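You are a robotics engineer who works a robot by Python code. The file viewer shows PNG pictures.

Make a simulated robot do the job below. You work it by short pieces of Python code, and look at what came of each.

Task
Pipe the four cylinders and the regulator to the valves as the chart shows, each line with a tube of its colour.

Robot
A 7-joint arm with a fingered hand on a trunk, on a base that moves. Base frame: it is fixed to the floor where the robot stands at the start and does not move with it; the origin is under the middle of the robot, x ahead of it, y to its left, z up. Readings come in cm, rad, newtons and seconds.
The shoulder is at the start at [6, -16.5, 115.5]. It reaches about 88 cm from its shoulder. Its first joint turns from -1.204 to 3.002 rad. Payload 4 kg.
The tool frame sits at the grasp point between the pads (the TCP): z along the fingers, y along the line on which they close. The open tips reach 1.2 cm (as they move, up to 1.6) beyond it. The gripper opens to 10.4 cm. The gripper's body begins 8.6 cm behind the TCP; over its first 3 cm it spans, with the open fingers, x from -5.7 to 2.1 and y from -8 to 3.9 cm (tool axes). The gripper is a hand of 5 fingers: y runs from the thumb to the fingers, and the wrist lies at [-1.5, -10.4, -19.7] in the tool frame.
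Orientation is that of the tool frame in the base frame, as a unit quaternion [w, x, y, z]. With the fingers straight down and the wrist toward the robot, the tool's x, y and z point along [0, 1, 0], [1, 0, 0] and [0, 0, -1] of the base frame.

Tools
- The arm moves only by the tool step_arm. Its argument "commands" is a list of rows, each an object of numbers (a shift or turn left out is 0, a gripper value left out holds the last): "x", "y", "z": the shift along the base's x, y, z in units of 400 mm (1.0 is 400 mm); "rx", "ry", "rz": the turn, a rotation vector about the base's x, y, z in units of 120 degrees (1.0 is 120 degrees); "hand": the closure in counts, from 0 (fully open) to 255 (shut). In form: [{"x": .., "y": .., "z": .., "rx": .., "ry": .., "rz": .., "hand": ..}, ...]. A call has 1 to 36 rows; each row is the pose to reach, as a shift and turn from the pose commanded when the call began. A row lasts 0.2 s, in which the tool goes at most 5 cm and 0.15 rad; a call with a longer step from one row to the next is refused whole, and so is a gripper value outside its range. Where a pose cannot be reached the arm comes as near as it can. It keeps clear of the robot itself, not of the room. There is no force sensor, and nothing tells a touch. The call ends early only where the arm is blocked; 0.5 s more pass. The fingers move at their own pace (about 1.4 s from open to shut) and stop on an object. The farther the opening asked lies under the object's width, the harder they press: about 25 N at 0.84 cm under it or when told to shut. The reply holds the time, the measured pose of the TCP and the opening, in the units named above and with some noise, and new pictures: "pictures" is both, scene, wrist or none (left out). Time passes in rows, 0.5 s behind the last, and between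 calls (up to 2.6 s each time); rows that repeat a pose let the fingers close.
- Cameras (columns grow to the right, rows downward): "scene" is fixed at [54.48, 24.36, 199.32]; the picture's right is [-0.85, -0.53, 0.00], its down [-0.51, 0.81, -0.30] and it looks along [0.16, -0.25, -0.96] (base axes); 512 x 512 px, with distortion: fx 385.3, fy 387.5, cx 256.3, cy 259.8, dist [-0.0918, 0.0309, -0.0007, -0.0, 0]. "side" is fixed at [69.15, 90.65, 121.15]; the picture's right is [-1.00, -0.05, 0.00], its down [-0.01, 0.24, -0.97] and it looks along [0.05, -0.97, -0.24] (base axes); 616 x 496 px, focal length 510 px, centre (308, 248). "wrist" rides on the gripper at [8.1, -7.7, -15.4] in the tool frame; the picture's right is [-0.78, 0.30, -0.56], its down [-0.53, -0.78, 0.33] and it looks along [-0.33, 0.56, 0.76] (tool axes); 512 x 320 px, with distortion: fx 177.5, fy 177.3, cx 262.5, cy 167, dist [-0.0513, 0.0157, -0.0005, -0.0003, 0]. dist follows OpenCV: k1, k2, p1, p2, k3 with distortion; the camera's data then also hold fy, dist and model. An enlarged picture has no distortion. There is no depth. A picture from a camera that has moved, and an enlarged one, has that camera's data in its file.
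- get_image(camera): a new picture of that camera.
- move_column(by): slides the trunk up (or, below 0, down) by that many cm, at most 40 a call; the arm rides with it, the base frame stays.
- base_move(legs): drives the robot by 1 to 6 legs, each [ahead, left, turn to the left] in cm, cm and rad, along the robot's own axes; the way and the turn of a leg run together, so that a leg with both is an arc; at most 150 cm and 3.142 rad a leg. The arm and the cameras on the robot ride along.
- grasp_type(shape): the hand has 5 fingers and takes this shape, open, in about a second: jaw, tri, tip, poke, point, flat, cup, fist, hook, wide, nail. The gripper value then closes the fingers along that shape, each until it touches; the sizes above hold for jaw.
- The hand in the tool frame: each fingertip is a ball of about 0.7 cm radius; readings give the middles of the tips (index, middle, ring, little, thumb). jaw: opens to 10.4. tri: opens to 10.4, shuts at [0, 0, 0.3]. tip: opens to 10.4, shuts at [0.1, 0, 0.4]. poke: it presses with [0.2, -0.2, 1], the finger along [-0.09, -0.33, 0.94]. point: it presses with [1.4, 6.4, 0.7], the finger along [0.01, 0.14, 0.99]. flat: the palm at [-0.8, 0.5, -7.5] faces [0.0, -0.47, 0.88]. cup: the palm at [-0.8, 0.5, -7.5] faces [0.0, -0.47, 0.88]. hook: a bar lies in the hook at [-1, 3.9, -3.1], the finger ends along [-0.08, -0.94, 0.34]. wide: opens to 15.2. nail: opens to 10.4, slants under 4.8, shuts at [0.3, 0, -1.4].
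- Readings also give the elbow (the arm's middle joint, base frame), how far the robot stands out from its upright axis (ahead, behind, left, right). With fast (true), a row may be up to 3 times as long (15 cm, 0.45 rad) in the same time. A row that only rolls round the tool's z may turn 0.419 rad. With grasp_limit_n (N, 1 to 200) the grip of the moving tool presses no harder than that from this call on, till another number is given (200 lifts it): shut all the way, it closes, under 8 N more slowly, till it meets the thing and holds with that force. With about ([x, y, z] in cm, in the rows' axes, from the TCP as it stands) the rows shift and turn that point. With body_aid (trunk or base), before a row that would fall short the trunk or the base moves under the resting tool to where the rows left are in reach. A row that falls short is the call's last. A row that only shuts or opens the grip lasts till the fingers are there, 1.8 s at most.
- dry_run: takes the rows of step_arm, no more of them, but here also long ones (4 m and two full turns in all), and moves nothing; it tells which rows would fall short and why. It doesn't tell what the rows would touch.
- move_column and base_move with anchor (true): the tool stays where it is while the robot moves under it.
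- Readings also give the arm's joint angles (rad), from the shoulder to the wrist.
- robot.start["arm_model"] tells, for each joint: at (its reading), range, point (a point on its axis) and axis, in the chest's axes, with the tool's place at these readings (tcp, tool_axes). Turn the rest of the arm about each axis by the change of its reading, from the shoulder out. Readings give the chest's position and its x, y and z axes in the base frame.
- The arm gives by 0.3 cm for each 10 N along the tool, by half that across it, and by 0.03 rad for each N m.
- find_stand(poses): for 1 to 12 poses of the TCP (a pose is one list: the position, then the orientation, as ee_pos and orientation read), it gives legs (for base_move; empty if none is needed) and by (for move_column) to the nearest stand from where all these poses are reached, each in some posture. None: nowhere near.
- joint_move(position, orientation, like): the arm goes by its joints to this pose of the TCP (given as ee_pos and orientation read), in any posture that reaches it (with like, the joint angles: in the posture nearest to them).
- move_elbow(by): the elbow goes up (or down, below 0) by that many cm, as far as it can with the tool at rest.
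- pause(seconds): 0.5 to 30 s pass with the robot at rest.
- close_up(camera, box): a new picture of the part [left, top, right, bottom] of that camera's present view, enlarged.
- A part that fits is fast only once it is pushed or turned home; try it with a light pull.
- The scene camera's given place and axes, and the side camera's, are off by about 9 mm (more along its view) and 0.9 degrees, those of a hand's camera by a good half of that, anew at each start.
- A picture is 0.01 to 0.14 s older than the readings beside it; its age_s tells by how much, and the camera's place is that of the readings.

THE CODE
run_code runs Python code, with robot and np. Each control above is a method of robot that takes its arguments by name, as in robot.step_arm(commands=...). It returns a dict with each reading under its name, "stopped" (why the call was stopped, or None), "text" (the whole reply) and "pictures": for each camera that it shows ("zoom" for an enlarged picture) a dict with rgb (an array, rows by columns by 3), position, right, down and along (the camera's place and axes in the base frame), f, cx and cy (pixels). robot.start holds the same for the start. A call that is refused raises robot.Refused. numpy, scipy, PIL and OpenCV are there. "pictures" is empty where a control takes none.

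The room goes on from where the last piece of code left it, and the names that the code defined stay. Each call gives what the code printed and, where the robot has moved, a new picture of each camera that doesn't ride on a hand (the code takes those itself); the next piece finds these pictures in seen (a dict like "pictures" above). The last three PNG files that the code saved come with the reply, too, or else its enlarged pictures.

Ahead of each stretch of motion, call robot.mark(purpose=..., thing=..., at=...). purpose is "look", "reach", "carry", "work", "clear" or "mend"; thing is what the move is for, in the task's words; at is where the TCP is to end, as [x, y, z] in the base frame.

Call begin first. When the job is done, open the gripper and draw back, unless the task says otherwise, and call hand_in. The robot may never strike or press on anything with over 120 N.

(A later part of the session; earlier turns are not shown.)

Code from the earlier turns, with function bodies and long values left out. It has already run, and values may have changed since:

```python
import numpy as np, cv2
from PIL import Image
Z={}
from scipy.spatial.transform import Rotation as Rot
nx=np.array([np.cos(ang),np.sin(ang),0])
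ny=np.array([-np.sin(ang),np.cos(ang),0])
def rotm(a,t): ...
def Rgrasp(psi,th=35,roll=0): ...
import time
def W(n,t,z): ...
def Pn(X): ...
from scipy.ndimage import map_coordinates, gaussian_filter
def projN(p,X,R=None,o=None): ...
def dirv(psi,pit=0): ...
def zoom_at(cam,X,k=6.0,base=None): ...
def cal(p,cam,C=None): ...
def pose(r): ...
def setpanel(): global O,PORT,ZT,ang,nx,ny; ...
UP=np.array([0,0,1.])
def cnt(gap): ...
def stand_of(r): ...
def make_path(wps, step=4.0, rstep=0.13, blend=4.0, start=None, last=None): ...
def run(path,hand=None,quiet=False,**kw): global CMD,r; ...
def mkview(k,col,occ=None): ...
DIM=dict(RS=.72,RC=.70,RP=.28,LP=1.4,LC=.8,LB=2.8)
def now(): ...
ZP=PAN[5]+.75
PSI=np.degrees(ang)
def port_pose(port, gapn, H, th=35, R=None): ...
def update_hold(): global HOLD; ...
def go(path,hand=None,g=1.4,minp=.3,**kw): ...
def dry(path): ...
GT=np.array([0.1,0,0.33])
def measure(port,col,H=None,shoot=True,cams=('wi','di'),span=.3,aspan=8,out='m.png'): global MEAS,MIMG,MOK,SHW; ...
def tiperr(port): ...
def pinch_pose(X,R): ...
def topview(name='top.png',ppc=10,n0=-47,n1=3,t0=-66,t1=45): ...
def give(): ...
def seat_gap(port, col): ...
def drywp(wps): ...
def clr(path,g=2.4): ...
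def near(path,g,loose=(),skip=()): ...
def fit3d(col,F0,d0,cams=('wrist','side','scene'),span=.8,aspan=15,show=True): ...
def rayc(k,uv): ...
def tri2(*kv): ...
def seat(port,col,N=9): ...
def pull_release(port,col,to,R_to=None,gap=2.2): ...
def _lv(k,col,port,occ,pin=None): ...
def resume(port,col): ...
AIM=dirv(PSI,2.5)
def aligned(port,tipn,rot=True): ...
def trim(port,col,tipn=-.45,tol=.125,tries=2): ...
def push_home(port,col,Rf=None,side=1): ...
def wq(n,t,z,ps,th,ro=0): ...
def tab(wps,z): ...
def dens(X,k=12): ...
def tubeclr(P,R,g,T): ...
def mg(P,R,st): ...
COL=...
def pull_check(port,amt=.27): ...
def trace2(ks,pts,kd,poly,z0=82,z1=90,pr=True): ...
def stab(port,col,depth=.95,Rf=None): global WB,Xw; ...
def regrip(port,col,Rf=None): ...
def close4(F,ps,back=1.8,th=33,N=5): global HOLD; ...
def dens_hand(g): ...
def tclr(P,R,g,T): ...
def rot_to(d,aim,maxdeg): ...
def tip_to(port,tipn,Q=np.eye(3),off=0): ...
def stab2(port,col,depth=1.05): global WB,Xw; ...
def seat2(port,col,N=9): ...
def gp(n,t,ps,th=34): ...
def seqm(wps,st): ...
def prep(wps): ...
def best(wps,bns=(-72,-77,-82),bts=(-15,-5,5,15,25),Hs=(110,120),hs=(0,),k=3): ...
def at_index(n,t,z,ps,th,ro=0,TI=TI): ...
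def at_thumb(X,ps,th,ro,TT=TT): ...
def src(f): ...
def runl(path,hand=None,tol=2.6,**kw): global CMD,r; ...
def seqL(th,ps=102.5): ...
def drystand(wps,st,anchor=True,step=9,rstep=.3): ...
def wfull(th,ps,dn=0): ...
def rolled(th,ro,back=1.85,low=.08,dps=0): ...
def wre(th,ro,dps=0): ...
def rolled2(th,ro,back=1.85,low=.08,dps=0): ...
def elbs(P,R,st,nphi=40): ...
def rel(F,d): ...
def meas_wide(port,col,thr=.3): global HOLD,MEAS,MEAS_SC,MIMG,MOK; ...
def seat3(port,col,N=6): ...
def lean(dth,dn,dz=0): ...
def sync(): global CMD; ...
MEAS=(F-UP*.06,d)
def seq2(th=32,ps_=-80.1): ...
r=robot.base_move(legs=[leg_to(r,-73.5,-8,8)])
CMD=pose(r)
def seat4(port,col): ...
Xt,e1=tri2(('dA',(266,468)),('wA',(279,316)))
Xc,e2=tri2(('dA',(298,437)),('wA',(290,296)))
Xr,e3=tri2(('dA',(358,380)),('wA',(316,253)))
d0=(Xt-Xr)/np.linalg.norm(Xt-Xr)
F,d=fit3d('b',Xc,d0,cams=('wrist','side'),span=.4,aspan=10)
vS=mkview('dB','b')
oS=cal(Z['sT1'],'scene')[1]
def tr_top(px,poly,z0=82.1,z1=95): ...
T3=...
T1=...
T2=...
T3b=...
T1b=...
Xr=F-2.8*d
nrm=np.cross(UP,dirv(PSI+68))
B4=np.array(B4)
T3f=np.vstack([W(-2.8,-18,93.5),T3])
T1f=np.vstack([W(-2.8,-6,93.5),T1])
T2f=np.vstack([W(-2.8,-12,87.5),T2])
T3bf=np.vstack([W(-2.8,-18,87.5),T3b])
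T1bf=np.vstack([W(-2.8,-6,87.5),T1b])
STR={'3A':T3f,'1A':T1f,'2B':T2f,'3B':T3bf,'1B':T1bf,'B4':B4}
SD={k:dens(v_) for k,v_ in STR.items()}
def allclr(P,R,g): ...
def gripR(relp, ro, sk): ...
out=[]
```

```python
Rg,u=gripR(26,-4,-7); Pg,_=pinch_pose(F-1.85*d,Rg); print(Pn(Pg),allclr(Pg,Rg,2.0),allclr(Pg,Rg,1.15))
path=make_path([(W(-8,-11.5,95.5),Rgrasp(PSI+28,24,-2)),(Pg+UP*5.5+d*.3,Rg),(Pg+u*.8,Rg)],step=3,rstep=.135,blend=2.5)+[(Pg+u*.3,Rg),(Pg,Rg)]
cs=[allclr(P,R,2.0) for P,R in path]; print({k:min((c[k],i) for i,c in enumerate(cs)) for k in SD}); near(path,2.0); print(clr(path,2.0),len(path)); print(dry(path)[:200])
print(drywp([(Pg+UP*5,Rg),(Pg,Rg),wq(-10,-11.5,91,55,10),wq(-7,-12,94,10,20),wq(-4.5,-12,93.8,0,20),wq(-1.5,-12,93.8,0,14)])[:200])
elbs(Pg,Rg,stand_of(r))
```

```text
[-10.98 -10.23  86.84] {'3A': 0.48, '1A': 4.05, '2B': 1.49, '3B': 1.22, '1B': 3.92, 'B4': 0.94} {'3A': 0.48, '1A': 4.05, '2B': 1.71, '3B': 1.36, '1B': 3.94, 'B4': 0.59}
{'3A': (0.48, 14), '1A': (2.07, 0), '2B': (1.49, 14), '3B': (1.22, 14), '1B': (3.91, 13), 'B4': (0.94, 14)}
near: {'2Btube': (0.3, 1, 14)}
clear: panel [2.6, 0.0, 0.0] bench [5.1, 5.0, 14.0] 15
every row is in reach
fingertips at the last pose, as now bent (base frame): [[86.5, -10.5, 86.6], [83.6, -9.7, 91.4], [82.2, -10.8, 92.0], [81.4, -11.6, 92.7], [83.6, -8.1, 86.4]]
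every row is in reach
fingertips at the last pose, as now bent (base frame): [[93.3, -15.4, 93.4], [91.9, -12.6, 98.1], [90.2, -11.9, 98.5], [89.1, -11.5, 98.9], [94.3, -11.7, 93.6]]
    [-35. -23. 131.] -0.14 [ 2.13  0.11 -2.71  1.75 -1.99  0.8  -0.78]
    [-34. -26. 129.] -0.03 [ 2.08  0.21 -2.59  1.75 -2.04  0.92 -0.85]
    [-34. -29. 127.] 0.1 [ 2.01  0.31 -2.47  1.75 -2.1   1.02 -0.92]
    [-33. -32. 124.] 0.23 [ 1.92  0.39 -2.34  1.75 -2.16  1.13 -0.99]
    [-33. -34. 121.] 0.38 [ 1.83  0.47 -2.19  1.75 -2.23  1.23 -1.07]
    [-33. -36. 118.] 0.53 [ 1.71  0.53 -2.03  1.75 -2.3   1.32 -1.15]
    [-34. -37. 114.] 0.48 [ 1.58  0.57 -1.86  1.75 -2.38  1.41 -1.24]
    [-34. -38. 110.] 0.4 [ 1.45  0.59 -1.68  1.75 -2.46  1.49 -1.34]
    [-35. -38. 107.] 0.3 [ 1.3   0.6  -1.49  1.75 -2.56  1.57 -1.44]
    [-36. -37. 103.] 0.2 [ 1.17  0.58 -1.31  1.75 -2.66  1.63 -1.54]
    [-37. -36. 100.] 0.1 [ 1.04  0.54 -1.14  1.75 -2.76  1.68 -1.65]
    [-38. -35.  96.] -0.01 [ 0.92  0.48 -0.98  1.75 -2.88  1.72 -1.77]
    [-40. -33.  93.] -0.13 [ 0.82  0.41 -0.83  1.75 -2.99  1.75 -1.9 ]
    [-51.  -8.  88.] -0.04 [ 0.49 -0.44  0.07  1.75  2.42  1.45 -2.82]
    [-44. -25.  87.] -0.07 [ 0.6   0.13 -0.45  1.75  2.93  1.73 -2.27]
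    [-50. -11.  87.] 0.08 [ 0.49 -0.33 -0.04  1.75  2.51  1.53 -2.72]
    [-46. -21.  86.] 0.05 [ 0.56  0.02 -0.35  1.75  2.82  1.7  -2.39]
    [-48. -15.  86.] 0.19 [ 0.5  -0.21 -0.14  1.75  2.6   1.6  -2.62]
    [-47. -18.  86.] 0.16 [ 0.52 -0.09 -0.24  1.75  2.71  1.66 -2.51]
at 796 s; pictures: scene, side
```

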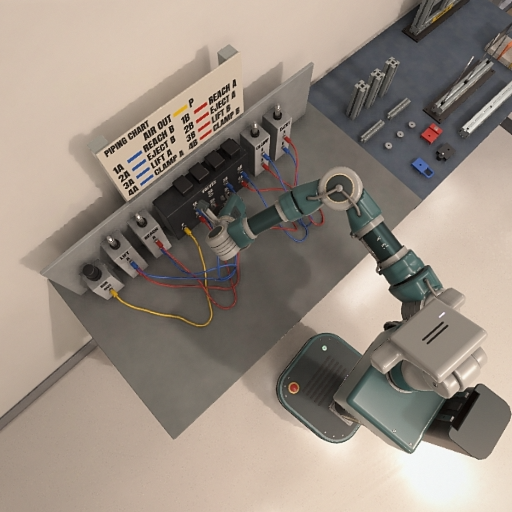

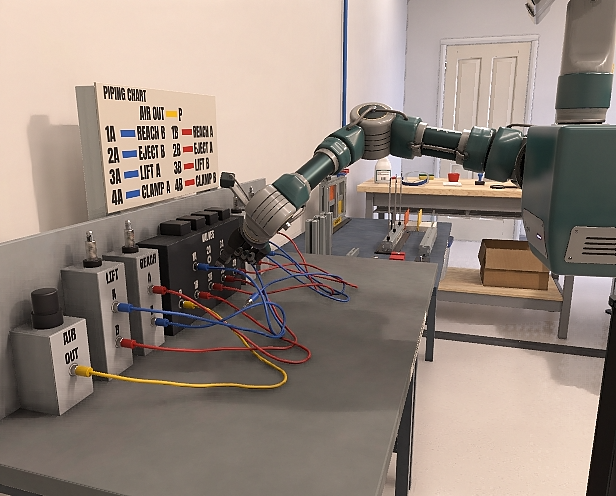

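```python
robot.mark(purpose='mend',thing='blue plug that fell out of 2A',at=Pg.round(1).tolist())
go(path,cnt(2.1),2.1); time.sleep(.25)
F,d=fit3d('b',F,d,cams=('wrist','side'),span=.5,aspan=8); u=rel(F,d)
Z['dA']=zoom_at('side',F-d,14); Image.fromarray(Z['dA']['rgb']).save('a.png')
```

```text
clear: panel [2.6, 0.0, 0.0] bench [5.1, 5.0, 14.0]
t 799.5 TCP(n,t,z) [-10.85 -10.16  86.85] gap 2.26 q [1.85, 0.449, -2.22, 1.747, -2.208, 1.222, -1.052] elb [-33. -33. 122.] H 114.18 stopped None | err [0.14 0.04 0.01] [-0.17  0.11 -0.26]
[-10.55  -8.42  85.96] psi 67.4 pitch -25.5 [np.float64(0.483), np.float64(0.479)]
index back 1.96 left -2.16 up -0.60 dist 2.24
thumb back 1.71 left 1.43 up -0.52 dist 1.52
mid back 1.83 left -0.37 up -0.56 dist 0.67
at 800 s; pictures: scene, side, l.png, a.png
```

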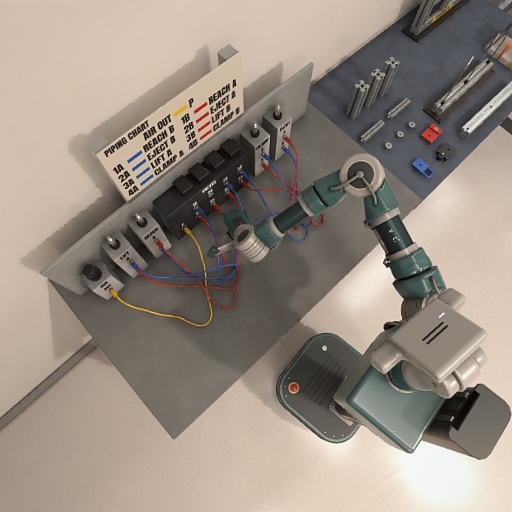

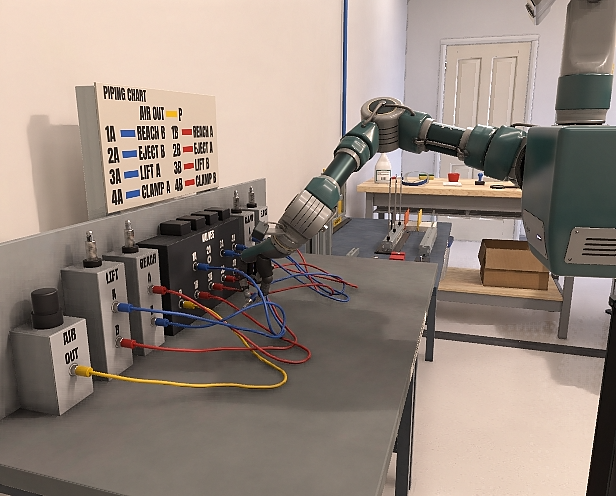

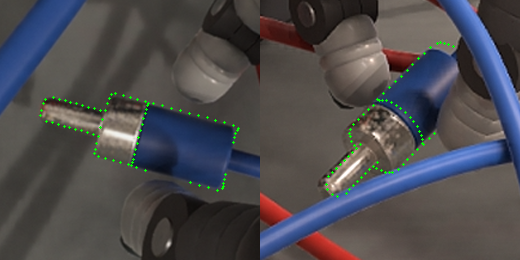

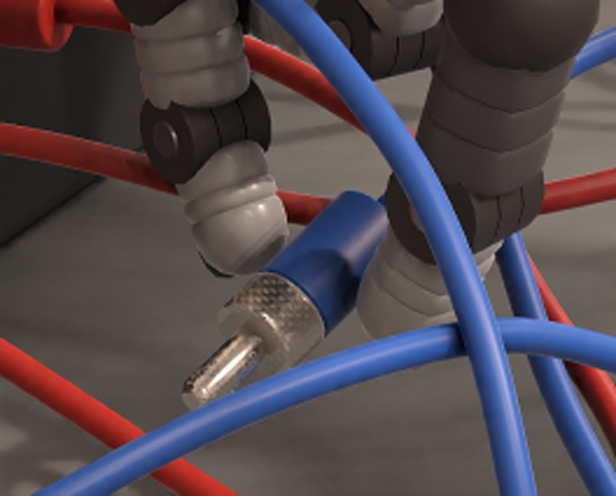

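```python
Z['wA']=zoom_at('wrist',F-d*1.5,6); Pm=now(); print(Pn(Pm[0]),Pn(pose(r)[0])); t=np.array(r['fingertips'])
F1,d1=fit3d('b',W(-10.37,-8.52,85.8),dirv(PSI+71,-23),cams=('side','wrist'),span=.15,aspan=4); rel(F1,d1)
ims=[]
for k in ('dA','wA'):
    v=mkview(k,'b'); im=Z[k]['rgb'].copy()
    for X,c in [(Pm[0]+Pm[1]@t[0],(0,255,0)),(Pm[0]+Pm[1]@t[4],(0,255,0)),(Pm[0]+Pm[1]@(t[0]+t[4])/2,(255,255,0)),(F1,(255,0,255)),(F1-2.8*d1,(255,0,255)),(F1+1.34*d1,(255,0,255))]:
        q=projN(v.p,X[None],v.R,v.o)[0]; cv2.drawMarker(im,tuple(np.round(q).astype(int)),c,0,10,1)
        if c==(0,255,0): cv2.circle(im,tuple(np.round(q).astype(int)),int(.7*v.p['f']/((X-v.o)@np.array(v.p['along']))),c,1)
    ims.append(im)
Image.fromarray(ims[0]).save('a.png'); Image.fromarray(ims[1]).resize((1024,640),Image.LANCZOS).save('b.png')
```

```text
[-10.9  -10.28  86.61] [-10.85 -10.16  86.85]
[-10.52  -8.46  85.89] psi 67.6 pitch -25.1 [np.float64(0.473), np.float64(0.473)]
index back 1.97 left -2.12 up -0.51 dist 2.18
thumb back 1.72 left 1.47 up -0.43 dist 1.53
mid back 1.84 left -0.32 up -0.47 dist 0.57
at 800 s; pictures: l.png, a.png, b.png
```

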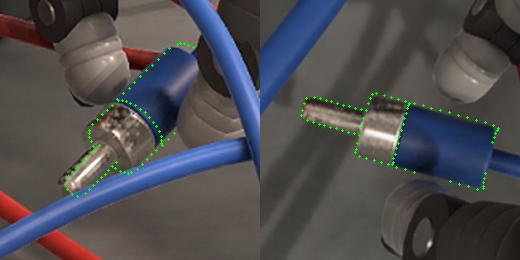

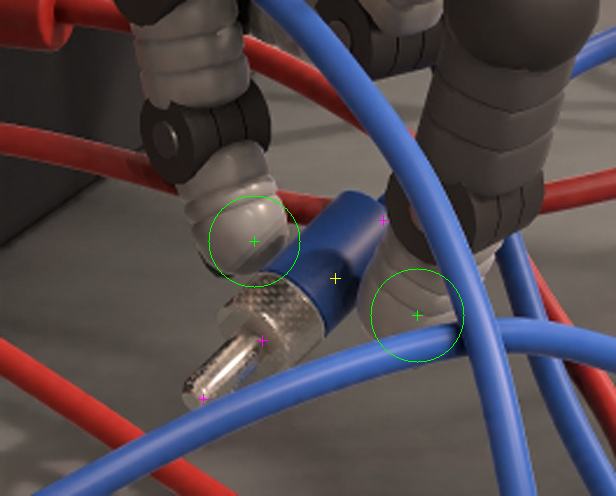

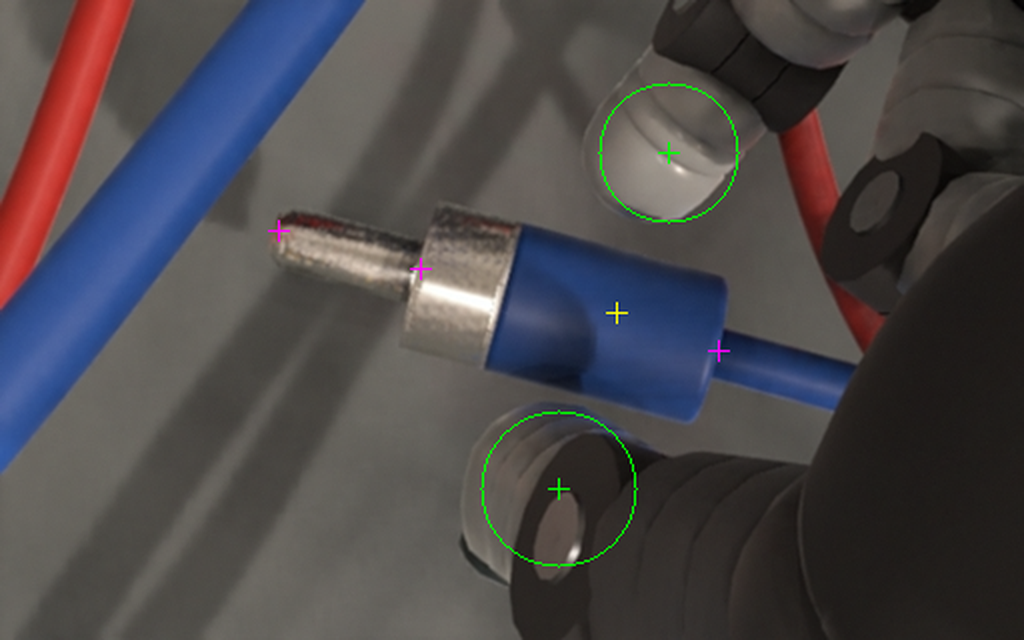

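```python
l=np.cross(u,d); run([(CMD[0]+l*.14+u*.03,CMD[1])],255,grasp_limit_n=5,quiet=True); print(r['fingertips'][0],r['fingertips'][4]); time.sleep(.15)
F1,d1=fit3d('b',F1,d1,cams=('side','wrist'),span=.3,aspan=8); rel(F1,d1)
Z['dA']=zoom_at('side',F1-d1,14); Z['wA']=zoom_at('wrist',F1-d1*1.5,6); Pm=now(); t=np.array(r['fingertips']); print(Pn(Pm[0]),Pn(pose(r)[0]),Pn(CMD[0]))
def marks(F1,d1):
    ims=[]; Pm=now(); t=np.array(r['fingertips'])
    for k in ('dA','wA'):
        v=mkview(k,'b'); im=Z[k]['rgb'].copy()
        for X,c in [(Pm[0]+Pm[1]@t[0],(0,255,0)),(Pm[0]+Pm[1]@t[4],(0,255,0)),(Pm[0]+Pm[1]@(t[0]+t[4])/2,(255,255,0)),(F1,(255,0,255)),(F1-2.8*d1,(255,0,255)),(F1+1.34*d1,(255,0,255))]:
            q=projN(v.p,X[None],v.R,v.o)[0]; cv2.drawMarker(im,tuple(np.round(q).astype(int)),c,0,10,1)
            if c==(0,255,0): cv2.circle(im,tuple(np.round(q).astype(int)),int(.7*v.p['f']/((X-v.o)@np.array(v.p['along']))),c,1)
        ims.append(im)
    Image.fromarray(ims[0]).save('a.png'); Image.fromarray(ims[1]).resize((1024,640),Image.LANCZOS).save('b.png')
marks(F1,d1)
```

```text
[0.1, 1.43, 0.38] [-0.07, -1.35, 0.31]
[-10.38  -8.31  85.88] psi 66.4 pitch -24.7 [np.float64(0.538), np.float64(0.538)]
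index back 1.84 left -1.60 up -0.37 dist 1.65
thumb back 1.90 left 1.18 up -0.39 dist 1.24
mid back 1.87 left -0.21 up -0.38 dist 0.44
[-10.98 -10.1   86.68] [-11.06 -10.25  86.89] [-11.1  -10.17  86.86]
at 800 s; pictures: scene, side, l.png, a.png, b.png
```

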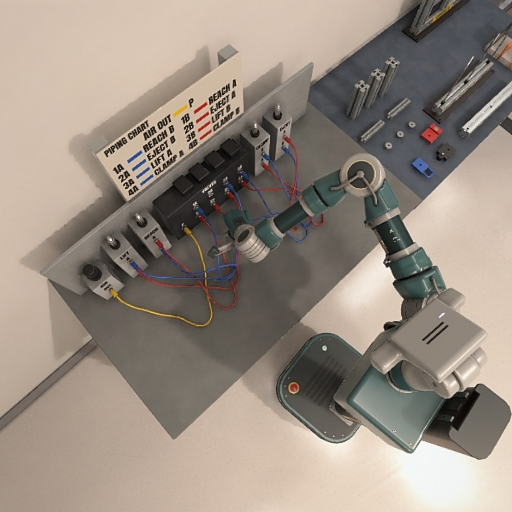

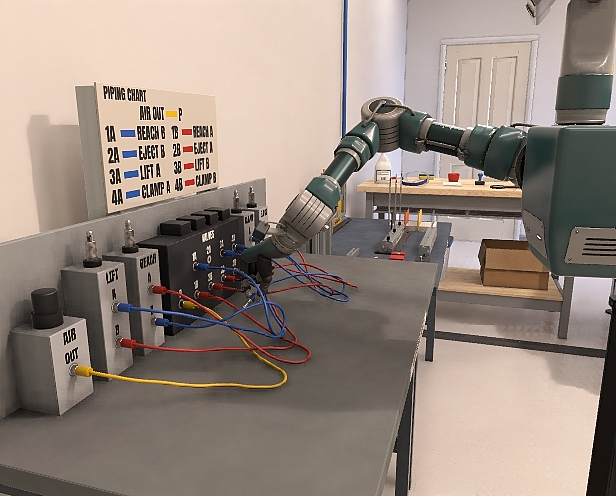

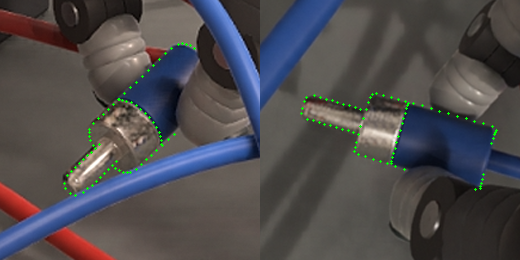

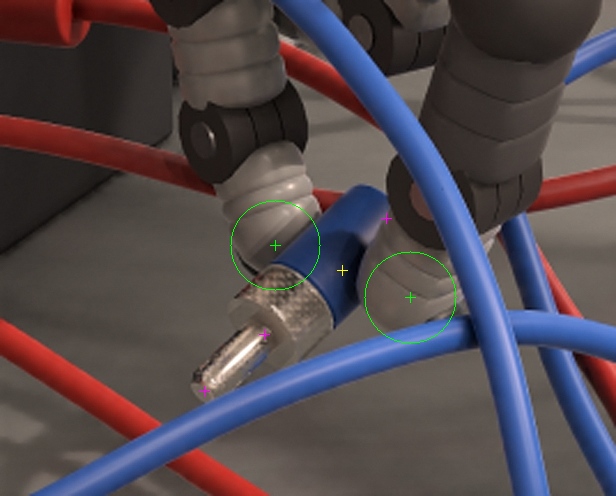

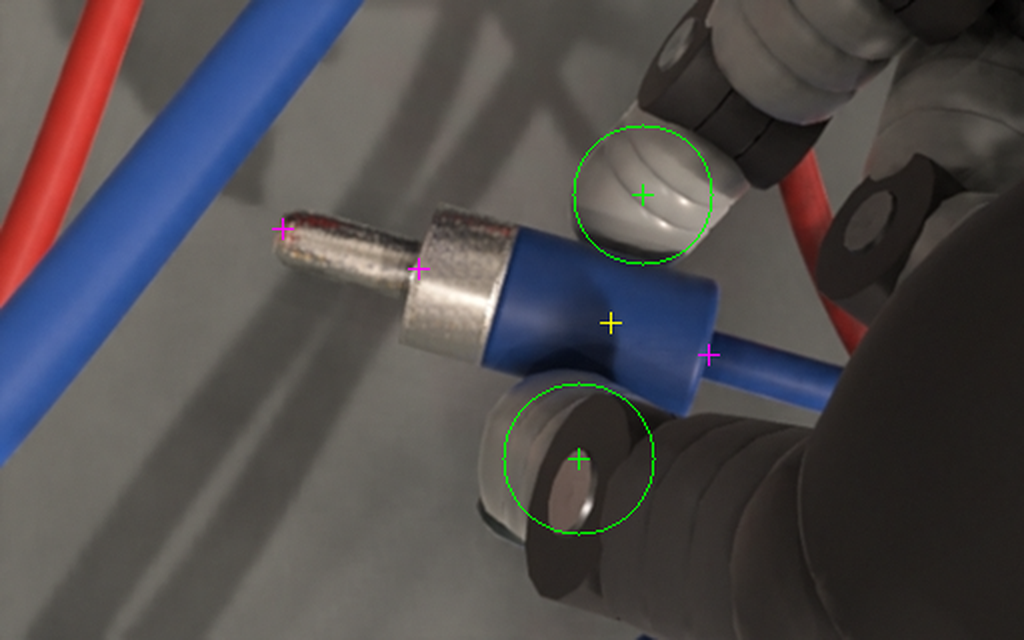

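```python
dt=CMD[1].T@d1; ut=CMD[1].T@u; H=(GT+1.87*dt+.1*ut+np.array([0,-.05,0]),dt); print(H)
Qd=rotm([0,1,0],np.radians(7)); HOLD=(GT+Qd@(H[0]-GT),Qd@H[1]); HTH=23; Pp,Rp=port_pose('2A',2.55,HOLD,HTH)
path=make_path([(CMD[0]+UP*3.5-ny*.4,Rgrasp(PSI+58,6,-2)),(W(-8,-12,93),Rgrasp(PSI+20,19)),(Pp-nx*1.2,Rgrasp(PSI+2,HTH)),(Pp-nx*.3,Rp)],step=2.5,rstep=.135,blend=2.5)+[(Pp,Rp)]
cs=[allclr(P,R,1.3) for P,R in path]; print({k:min((c[k],i) for i,c in enumerate(cs)) for k in SD if k!='B4'},len(path)); near(path,1.3)
robot.mark(purpose='carry',thing='blue plug to 2A',at=(Pp+nx*2.55).round(1).tolist())
go(path,g=1.3,minp=-1,grasp_limit_n=5); time.sleep(.1); t=r['fingertips']; print(t[0],t[4]); assert t[0][1]-t[4][1]>1.9,'lost'
port='2A'; ims=[]; meas_wide(port,'b'); ims.append(MIMG)
try:
    assert MEAS_SC>=.27
    robot.mark(purpose='work',thing='start the plug in 2A',at=(PORT[port]-nx*3).round(1).tolist())
    update_hold(); e=tiperr(port); d=MEAS[1]; yaw=np.degrees(np.arctan2(d@ny,d@nx)); Q=rotm([0,0,1],np.radians(-np.clip(yaw,-7,7)*.9))
    c=(ny*np.clip(e[1],-.05,.05)+UP*np.clip(e[2],-.05,.05))
    run([tip_to(port,-.8,Q,c),tip_to(port,-.45,Q,c)],quiet=True); time.sleep(.1)
    meas_wide(port,'b',.28); ims.append(MIMG); assert MEAS_SC>=.25
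    update_hold(); e=tiperr(port); assert np.hypot(e[1],e[2])<.3
    off=(ny*e[1]+UP*e[2])*.2; Q=rot_to(MEAS[1],AIM,5); Qh=Rot.from_rotvec(Rot.from_matrix(Q).as_rotvec()/2).as_matrix()
    run([tip_to(port,-.15,off=off),tip_to(port,.2,Qh,off),tip_to(port,.5,Q,off+UP*.03)],255,quiet=True,grasp_limit_n=6); time.sleep(.1)
    d=Q@MEAS[1]; F0=PORT[port]-d*(DIM['LP']-.35)
    measure(port,'b',(CMD[1].T@(F0-CMD[0]),CMD[1].T@d),span=.3,aspan=7,out=None); ims.append(MIMG); print(r['fingertips'][0],r['fingertips'][4],r['t'])
finally: Image.fromarray(np.vstack(ims[-4:])).save('a.png')
```

```text
(array([ 1.8 , -0.12,  1.12]), array([ 0.88, -0.04,  0.47]))
{'3A': (0.94, 0), '1A': (2.6, 12), '2B': (2.08, 0), '3B': (1.74, 0), '1B': (4.34, 0)} 13
near: {'2Btube': (0.9, 0, 0)}
clear: panel [0.9, 18.0, 12.0] bench [6.1, 1.0, 0.0]
t 803.2 TCP(n,t,z) [ -4.47 -12.23  93.55] gap 1.01 q [1.785, 0.257, -2.039, 1.241, -1.855, 1.672, -0.358] elb [-32. -27. 121.] H 114.18 stopped None | err [ 0.13 -0.15 -0.09] [0.1  0.07 0.2 ]
[0.15, 1.26, 0.44] [0.0, -1.21, 0.32]
2A tip [-1.21  0.07 -0.07] yaw 2.1 pitch 5.7 | pinch back 1.80 up -0.04 | match [0.63, 0.87] [-0.16  0.03 -0.02] fit [0.49 0.49 0.49]
2A tip [-0.57  0.04  0.13] yaw 3.0 pitch 9.4 | pinch back 1.88 up -0.04 | match [0.4, 0.87] [-0.16  0.03 -0.02] fit [0.56 0.55 0.55]
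2A tip [ 0.2  -0.27  0.04] yaw -4.9 pitch 4.2 | pinch back 1.81 up 0.13 | match [0.33, 0.67] [-0.16  0.03 -0.02] fit [0.28 0.26 0.25]
[-0.05, 1.28, 0.44] [0.0, -1.09, 0.28] 806.7
at 807 s; pictures: scene, side, a.png
```

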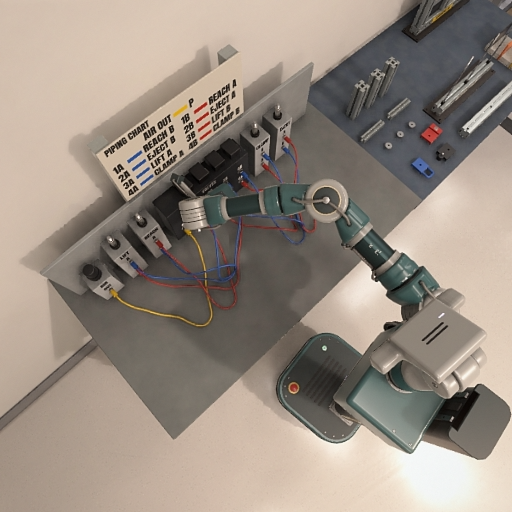

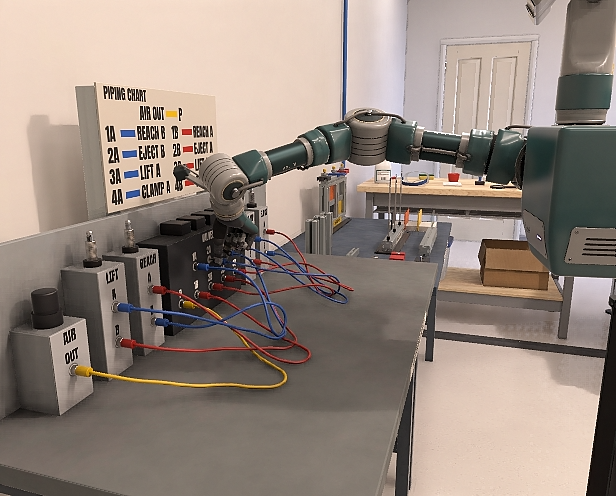

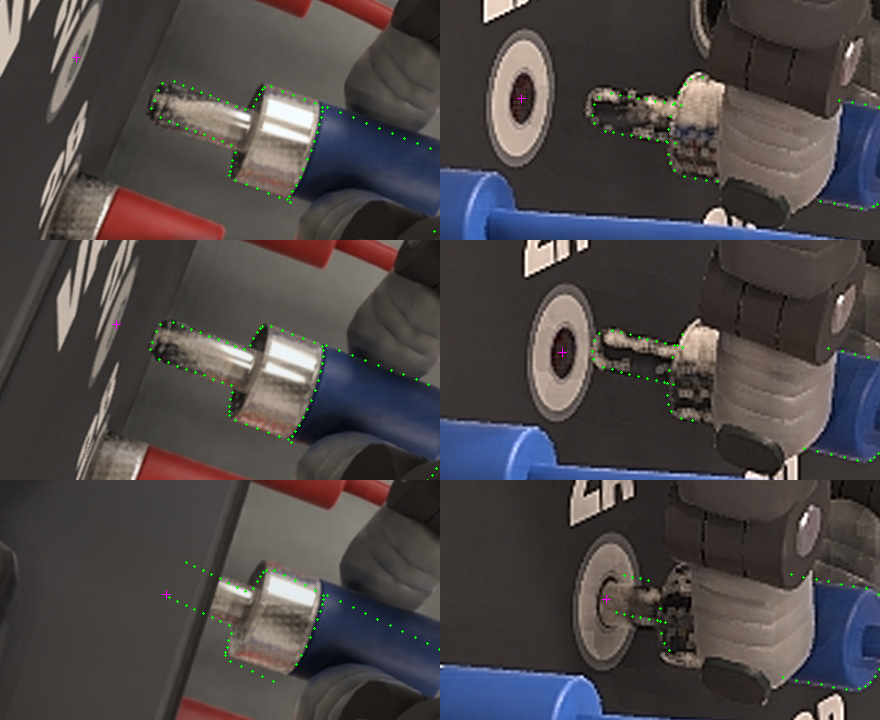

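```python
Z['dA']=zoom_at('side',PORT['2A']-nx*1.6,20); Z['wA']=zoom_at('wrist',PORT['2A']-nx*2,7)
d0=dirv(PSI,4); F0=PORT['2A']-d0*(DIM['LP']-.3); marks(F0,d0); print(Pn(now()[0]),Pn(CMD[0]),give()@np.array([nx,ny,UP]).T,np.degrees(np.arcsin(CMD[1][2,0])))
```

```text
[ -2.89 -12.24  93.83] [ -2.8  -11.94  93.84] [ 0.38 -0.17  0.17] 18.416786434990588
at 807 s; pictures: a.png, b.png
```

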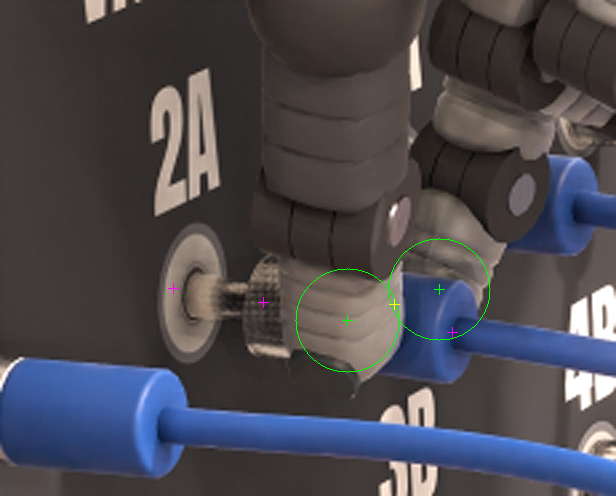

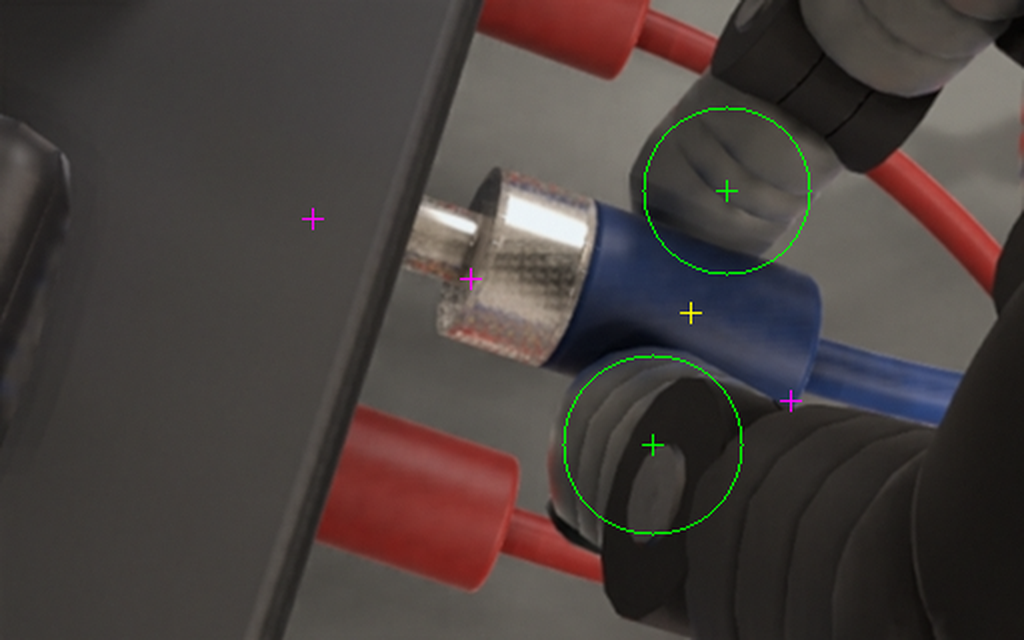

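```python
P0,R0=CMD; C=P0+R0@GT
def pp(dn,dt,dz,dth): 
    R=rotm(-ny,np.radians(dth))@R0; return pinch_pose(C+nx*dn+ny*dt+UP*dz,R)
robot.mark(purpose='work',thing='push the plug into 2A',at=(PORT['2A']-nx*2.1).round(1).tolist())
pth=[pp(.25,.05,.1,-1.5),pp(.6,.08,.17,-2.5),pp(.9,.1,.2,-2.5)]; print(np.degrees(np.arcsin(pth[-1][1][2,0])))
runl(pth,255,grasp_limit_n=16)
Z['dA']=zoom_at('side',PORT['2A']-nx*1.6,20); Z['wA']=zoom_at('wrist',PORT['2A']-nx*2,7)
d0=dirv(PSI,0); F0=PORT['2A']-d0*(DIM['LP']-.85); marks(F0,d0); print(Pn(now()[0]),Pn(CMD[0]))
```

```text
15.922419501051884
lag [ 0.39  0.12 -0.06] [0.04, 1.22, 0.43] [-0.12, -1.01, 0.17]
[ -2.24 -12.13  93.84] [ -1.89 -11.84  94.05]
at 808 s; pictures: scene, side, a.png, b.png
```

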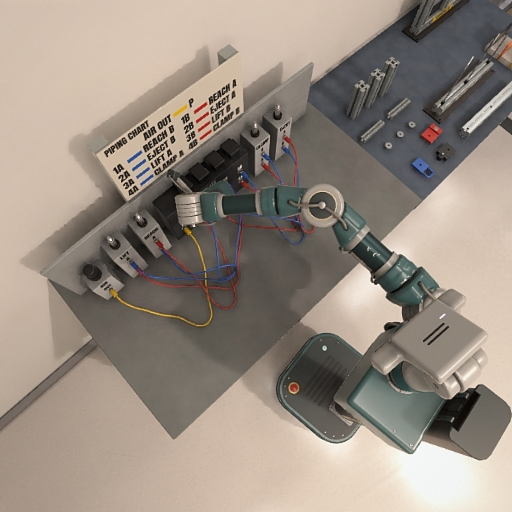

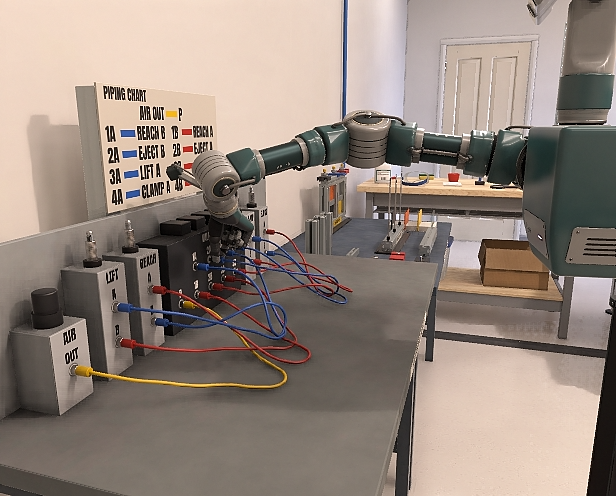

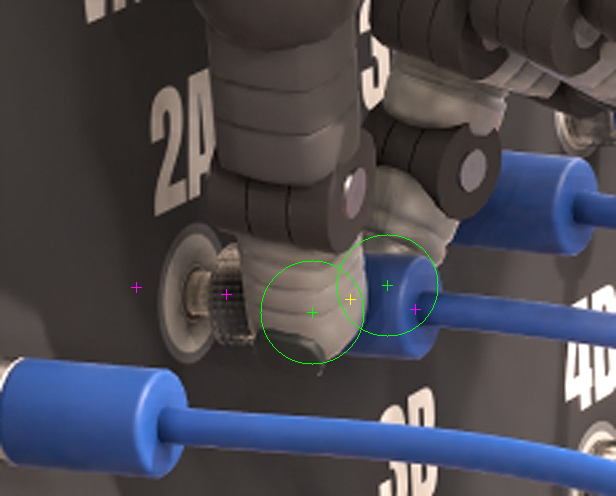

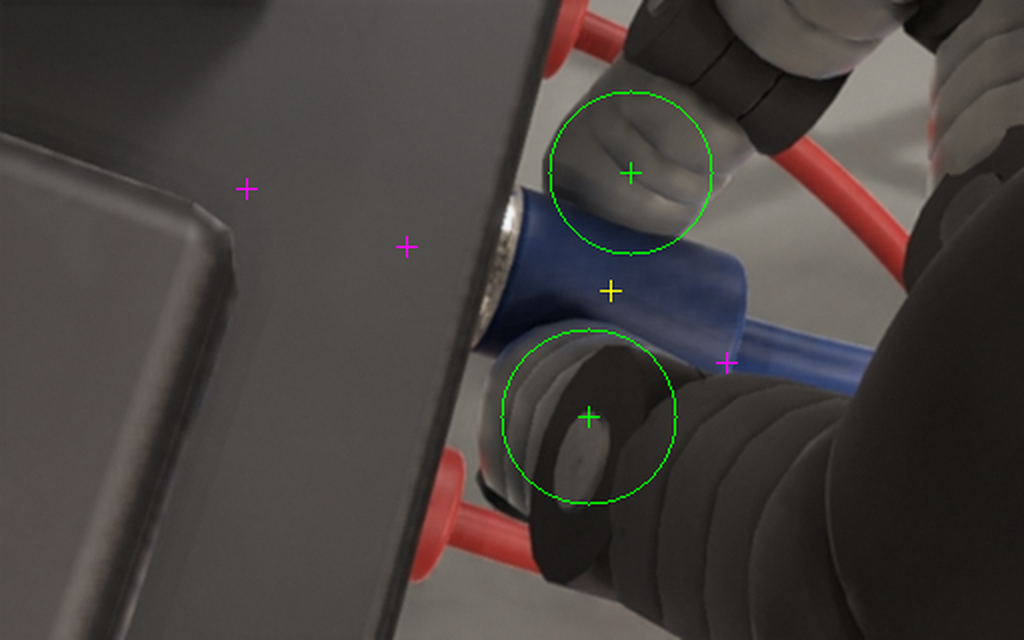

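```python
P0,R0=CMD
runl([(P0+nx*.25+ny*.1+UP*.02,R0),(P0+nx*.6+ny*.22+UP*.05,R0),(P0+nx*.95+ny*.3+UP*.08,R0)],255,grasp_limit_n=25)
Z['dA']=zoom_at('side',PORT['2A']-nx*1.6,20); Z['wA']=zoom_at('wrist',PORT['2A']-nx*2,7)
F0=PORT['2A']; marks(F0,d0); print(Pn(now()[0]),Pn(CMD[0]))
```

```text
lag [0.63 0.32 0.05] [0.0, 1.33, 0.42] [-0.31, -0.81, 0.25]
[ -1.44 -11.92  94.11] [ -0.94 -11.54  94.13]
at 809 s; pictures: scene, side, a.png, b.png
```

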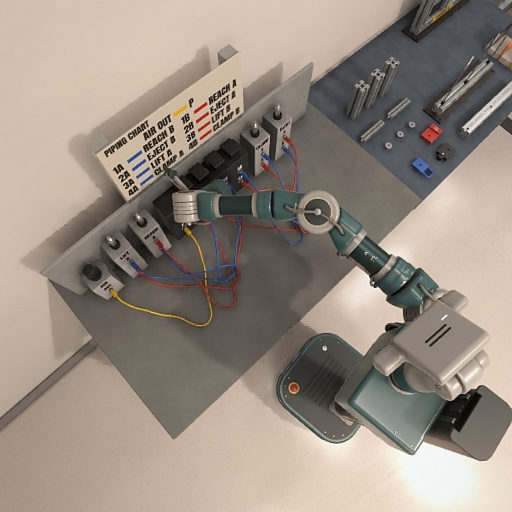

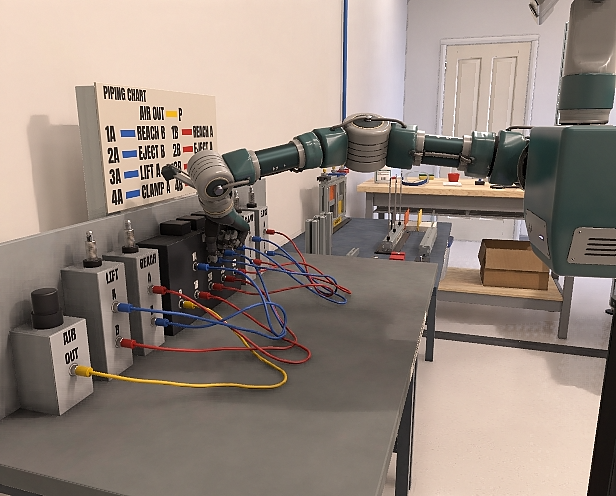

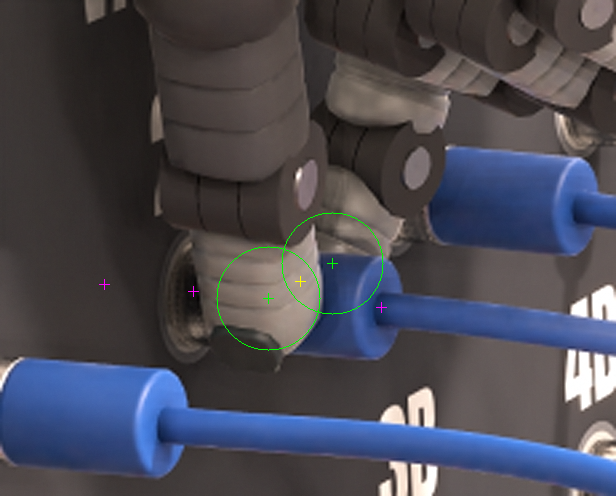

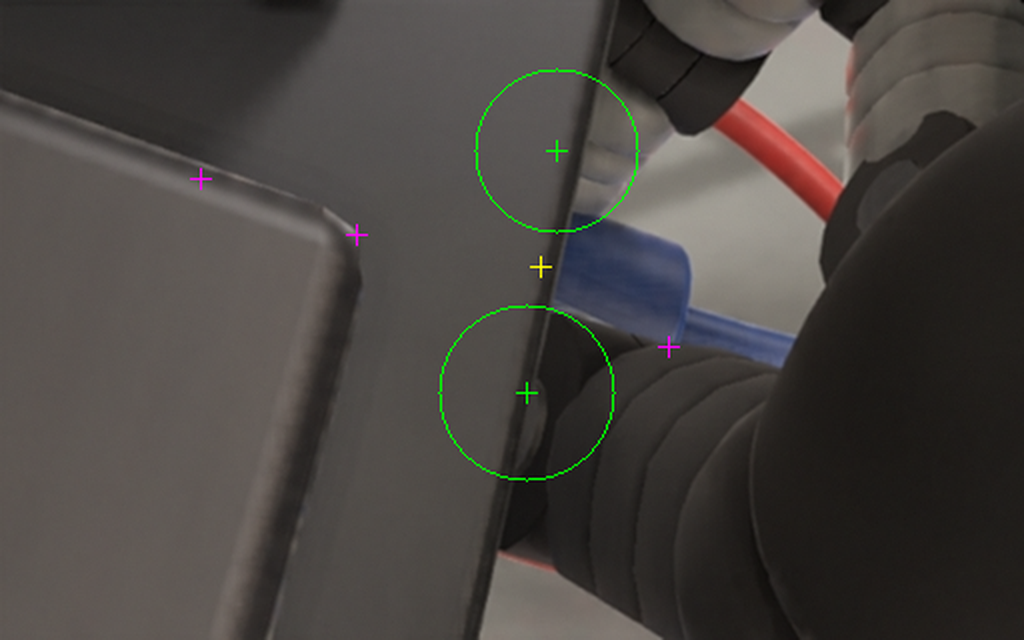

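```python
to=wq(-30,-22,108,5,28); print(drywp([wq(-5,-12,98,0,18),to])[:60])
Xw=PORT['2A']-nx*2; WB=robot.get_image(camera='wrist')['pictures']['wrist']
im1,Pa=pull_check('2A'); R_=CMD[1]
robot.mark(purpose='clear',thing='plug in 2A',at=to[0].round(1).tolist())
path=[(Pa,R_)]*2+make_path([(Pa-nx*2.5+UP*4.5,R_),to],step=3.4,blend=2.5,start=(Pa,R_)); print(clr(path,2.2)); near(path[:7],2.2)
hand=[cnt(2.2) if P[2]<101 else 0 for P,_ in path]; print(hand)
run(path,hand,quiet=True)
for p in PORT: seat_gap(p,COL[p])
Image.fromarray(zoom_at('side',PORT['2A']-nx*1.3,14)['rgb']).save('a.png')
```

```text
every row is in reach
fingertips at the last pose, as now be
pull lag [ 0.18  0.16 -0.17]
clear: panel [-5.0, 18.0, 0.0] bench [9.0, 0.0, 0.0]
near: {}
[201.0576923076923, 201.0576923076923, 201.0576923076923, 201.0576923076923, 201.0576923076923, 201.0576923076923, 0, 0, 0, 0, 0, 0, 0, 0, 0]
OUT stand-off 0.07 (edge 0.89)
LIFTA stand-off 0.11 (edge 0.80)
LIFTB stand-off 0.05 (edge 0.62)
REACHA stand-off 0.05 (edge 0.67)
REACHB stand-off 0.07 (edge 0.68)
P stand-off 0.03 (edge 1.07)
1A stand-off 0.03 (edge 0.92)
1B stand-off 0.05 (edge 0.80)
2A stand-off 0.07 (edge 0.87)
2B stand-off 0.07 (edge 0.86)
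3A stand-off 0.05 (edge 0.81)
3B stand-off 0.01 (edge 0.68)
4A stand-off 0.05 (edge 0.81)
4B stand-off 0.05 (edge 0.36)
CLAMPA stand-off 0.05 (edge 0.71)
CLAMPB stand-off 0.05 (edge 0.63)
EJECTA stand-off 0.03 (edge 0.69)
EJECTB stand-off 0.03 (edge 0.75)
at 822 s; pictures: scene, side, a.png
```

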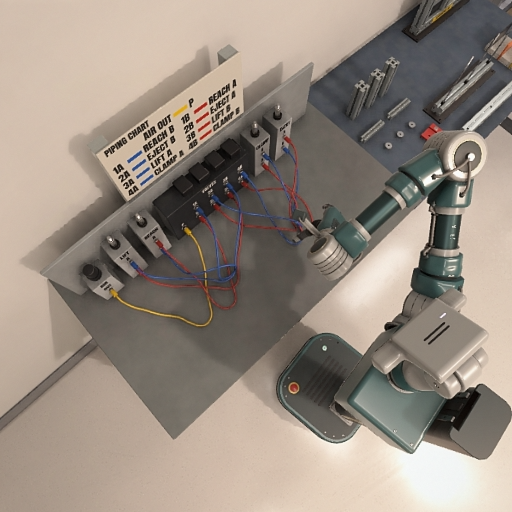

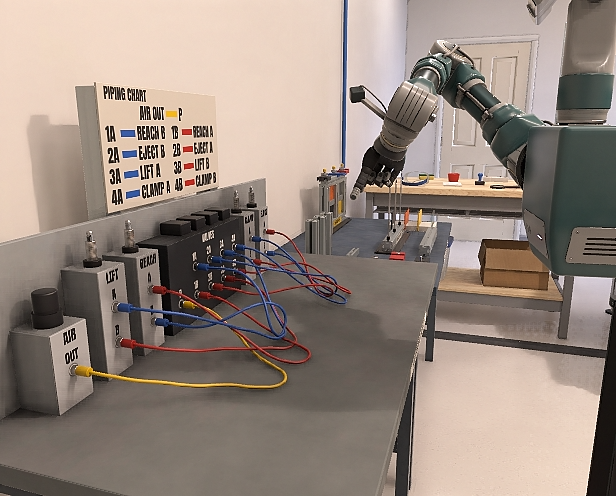

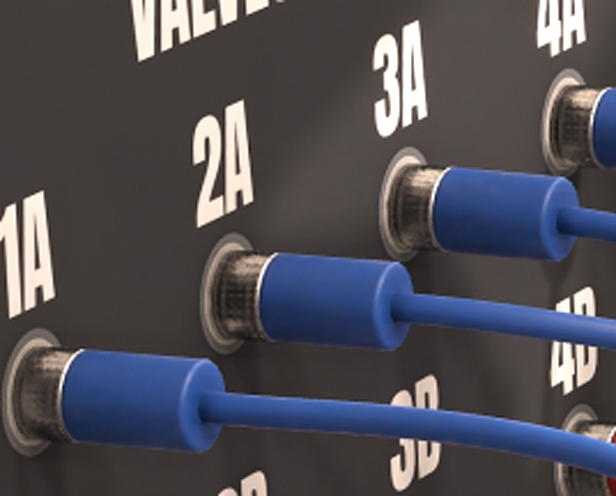

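```python
ps_=['LIFTA','LIFTB','REACHA','OUT']
ims=[zoom_at('side',PORT[p]-nx*.5,24)['rgb'][110:400,130:480] for p in ps_]
ims2=[zoom_at('scene',PORT[p]-nx*.8,22)['rgb'][100:420,80:430] for p in ps_]
Image.fromarray(np.vstack([np.hstack(ims),np.hstack(ims2)])).save('a.png')
def gap_cam(port,col,cam):
    X=PORT[port]; k='di' if cam=='side' else 'si'; Z[k]=zoom_at(cam,X-nx,12); v=mkview(k,col); res=[]
    for Lx,sg in ((DIM['LC'],1),):
        best_=[]
        for gap in np.arange(-.2,.5,.01):
            a=np.linspace(-.8,.8,16)[:,None]; vv=v.o-X; m=np.cross(nx,vv); m/=np.linalg.norm(m); u_=np.cross(m,nx); u_*=np.sign(u_@vv)
            C=X-nx*(gap+Lx)+.69*(np.sin(a)*m+np.cos(a)*u_); q1=projN(v.p,C-nx*.08,v.R,v.o); q2=projN(v.p,C+nx*.08,v.R,v.o)
            best_.append((sg*(map_coordinates(v.ch,q1.T[::-1],order=1)-map_coordinates(v.ch,q2.T[::-1],order=1)).mean(),gap))
        res.append(round(float(max(best_)[1]),2))
    return res[0]
for p in PORT: print(p,gap_cam(p,COL[p],'side'),gap_cam(p,COL[p],'scene'))
```

```text
OUT 0.06 0.02
LIFTA 0.1 0.02
LIFTB 0.03 0.02
REACHA 0.02 0.02
REACHB 0.04 0.04
P 0.0 0.02
1A 0.04 0.01
1B 0.02 0.04
2A 0.08 0.04
2B 0.03 0.06
3A 0.04 0.04
3B -0.02 0.02
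4A 0.03 0.04
4B 0.04 0.04
CLAMPA 0.02 0.03
CLAMPB 0.04 0.03
EJECTA 0.01 0.01
EJECTB 0.01 0.0
at 845 s; pictures: a.png
```

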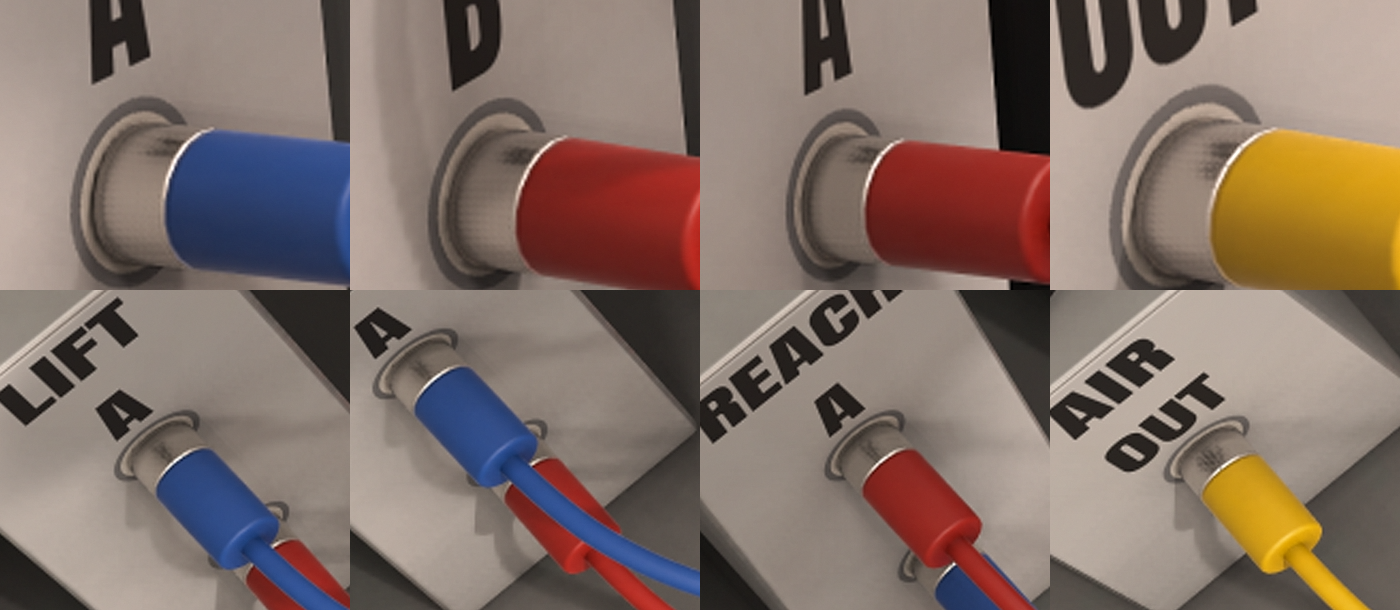

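```python
topview()
a=zoom_at('side',W(6,-14,115),3.2)['rgb']; b=zoom_at('side',W(-10,-22,89),3.6)['rgb']
Image.fromarray(np.hstack([a,b])).save('a.png')
s0_=robot.start['pictures']['scene']['rgb'] if 'scene' in robot.start.get('pictures',{}) else None
s1_=robot.get_image(camera='scene')['pictures']['scene']['rgb']
if s0_ is not None: Image.fromarray(np.hstack([s0_,s1_])).save('b.png')
print(r['finger_gap'],Pn(pose(r)[0]))
```

```text
9.66 [-30.04 -22.12 107.9 ]
at 850 s; pictures: top.png, a.png, b.png
```

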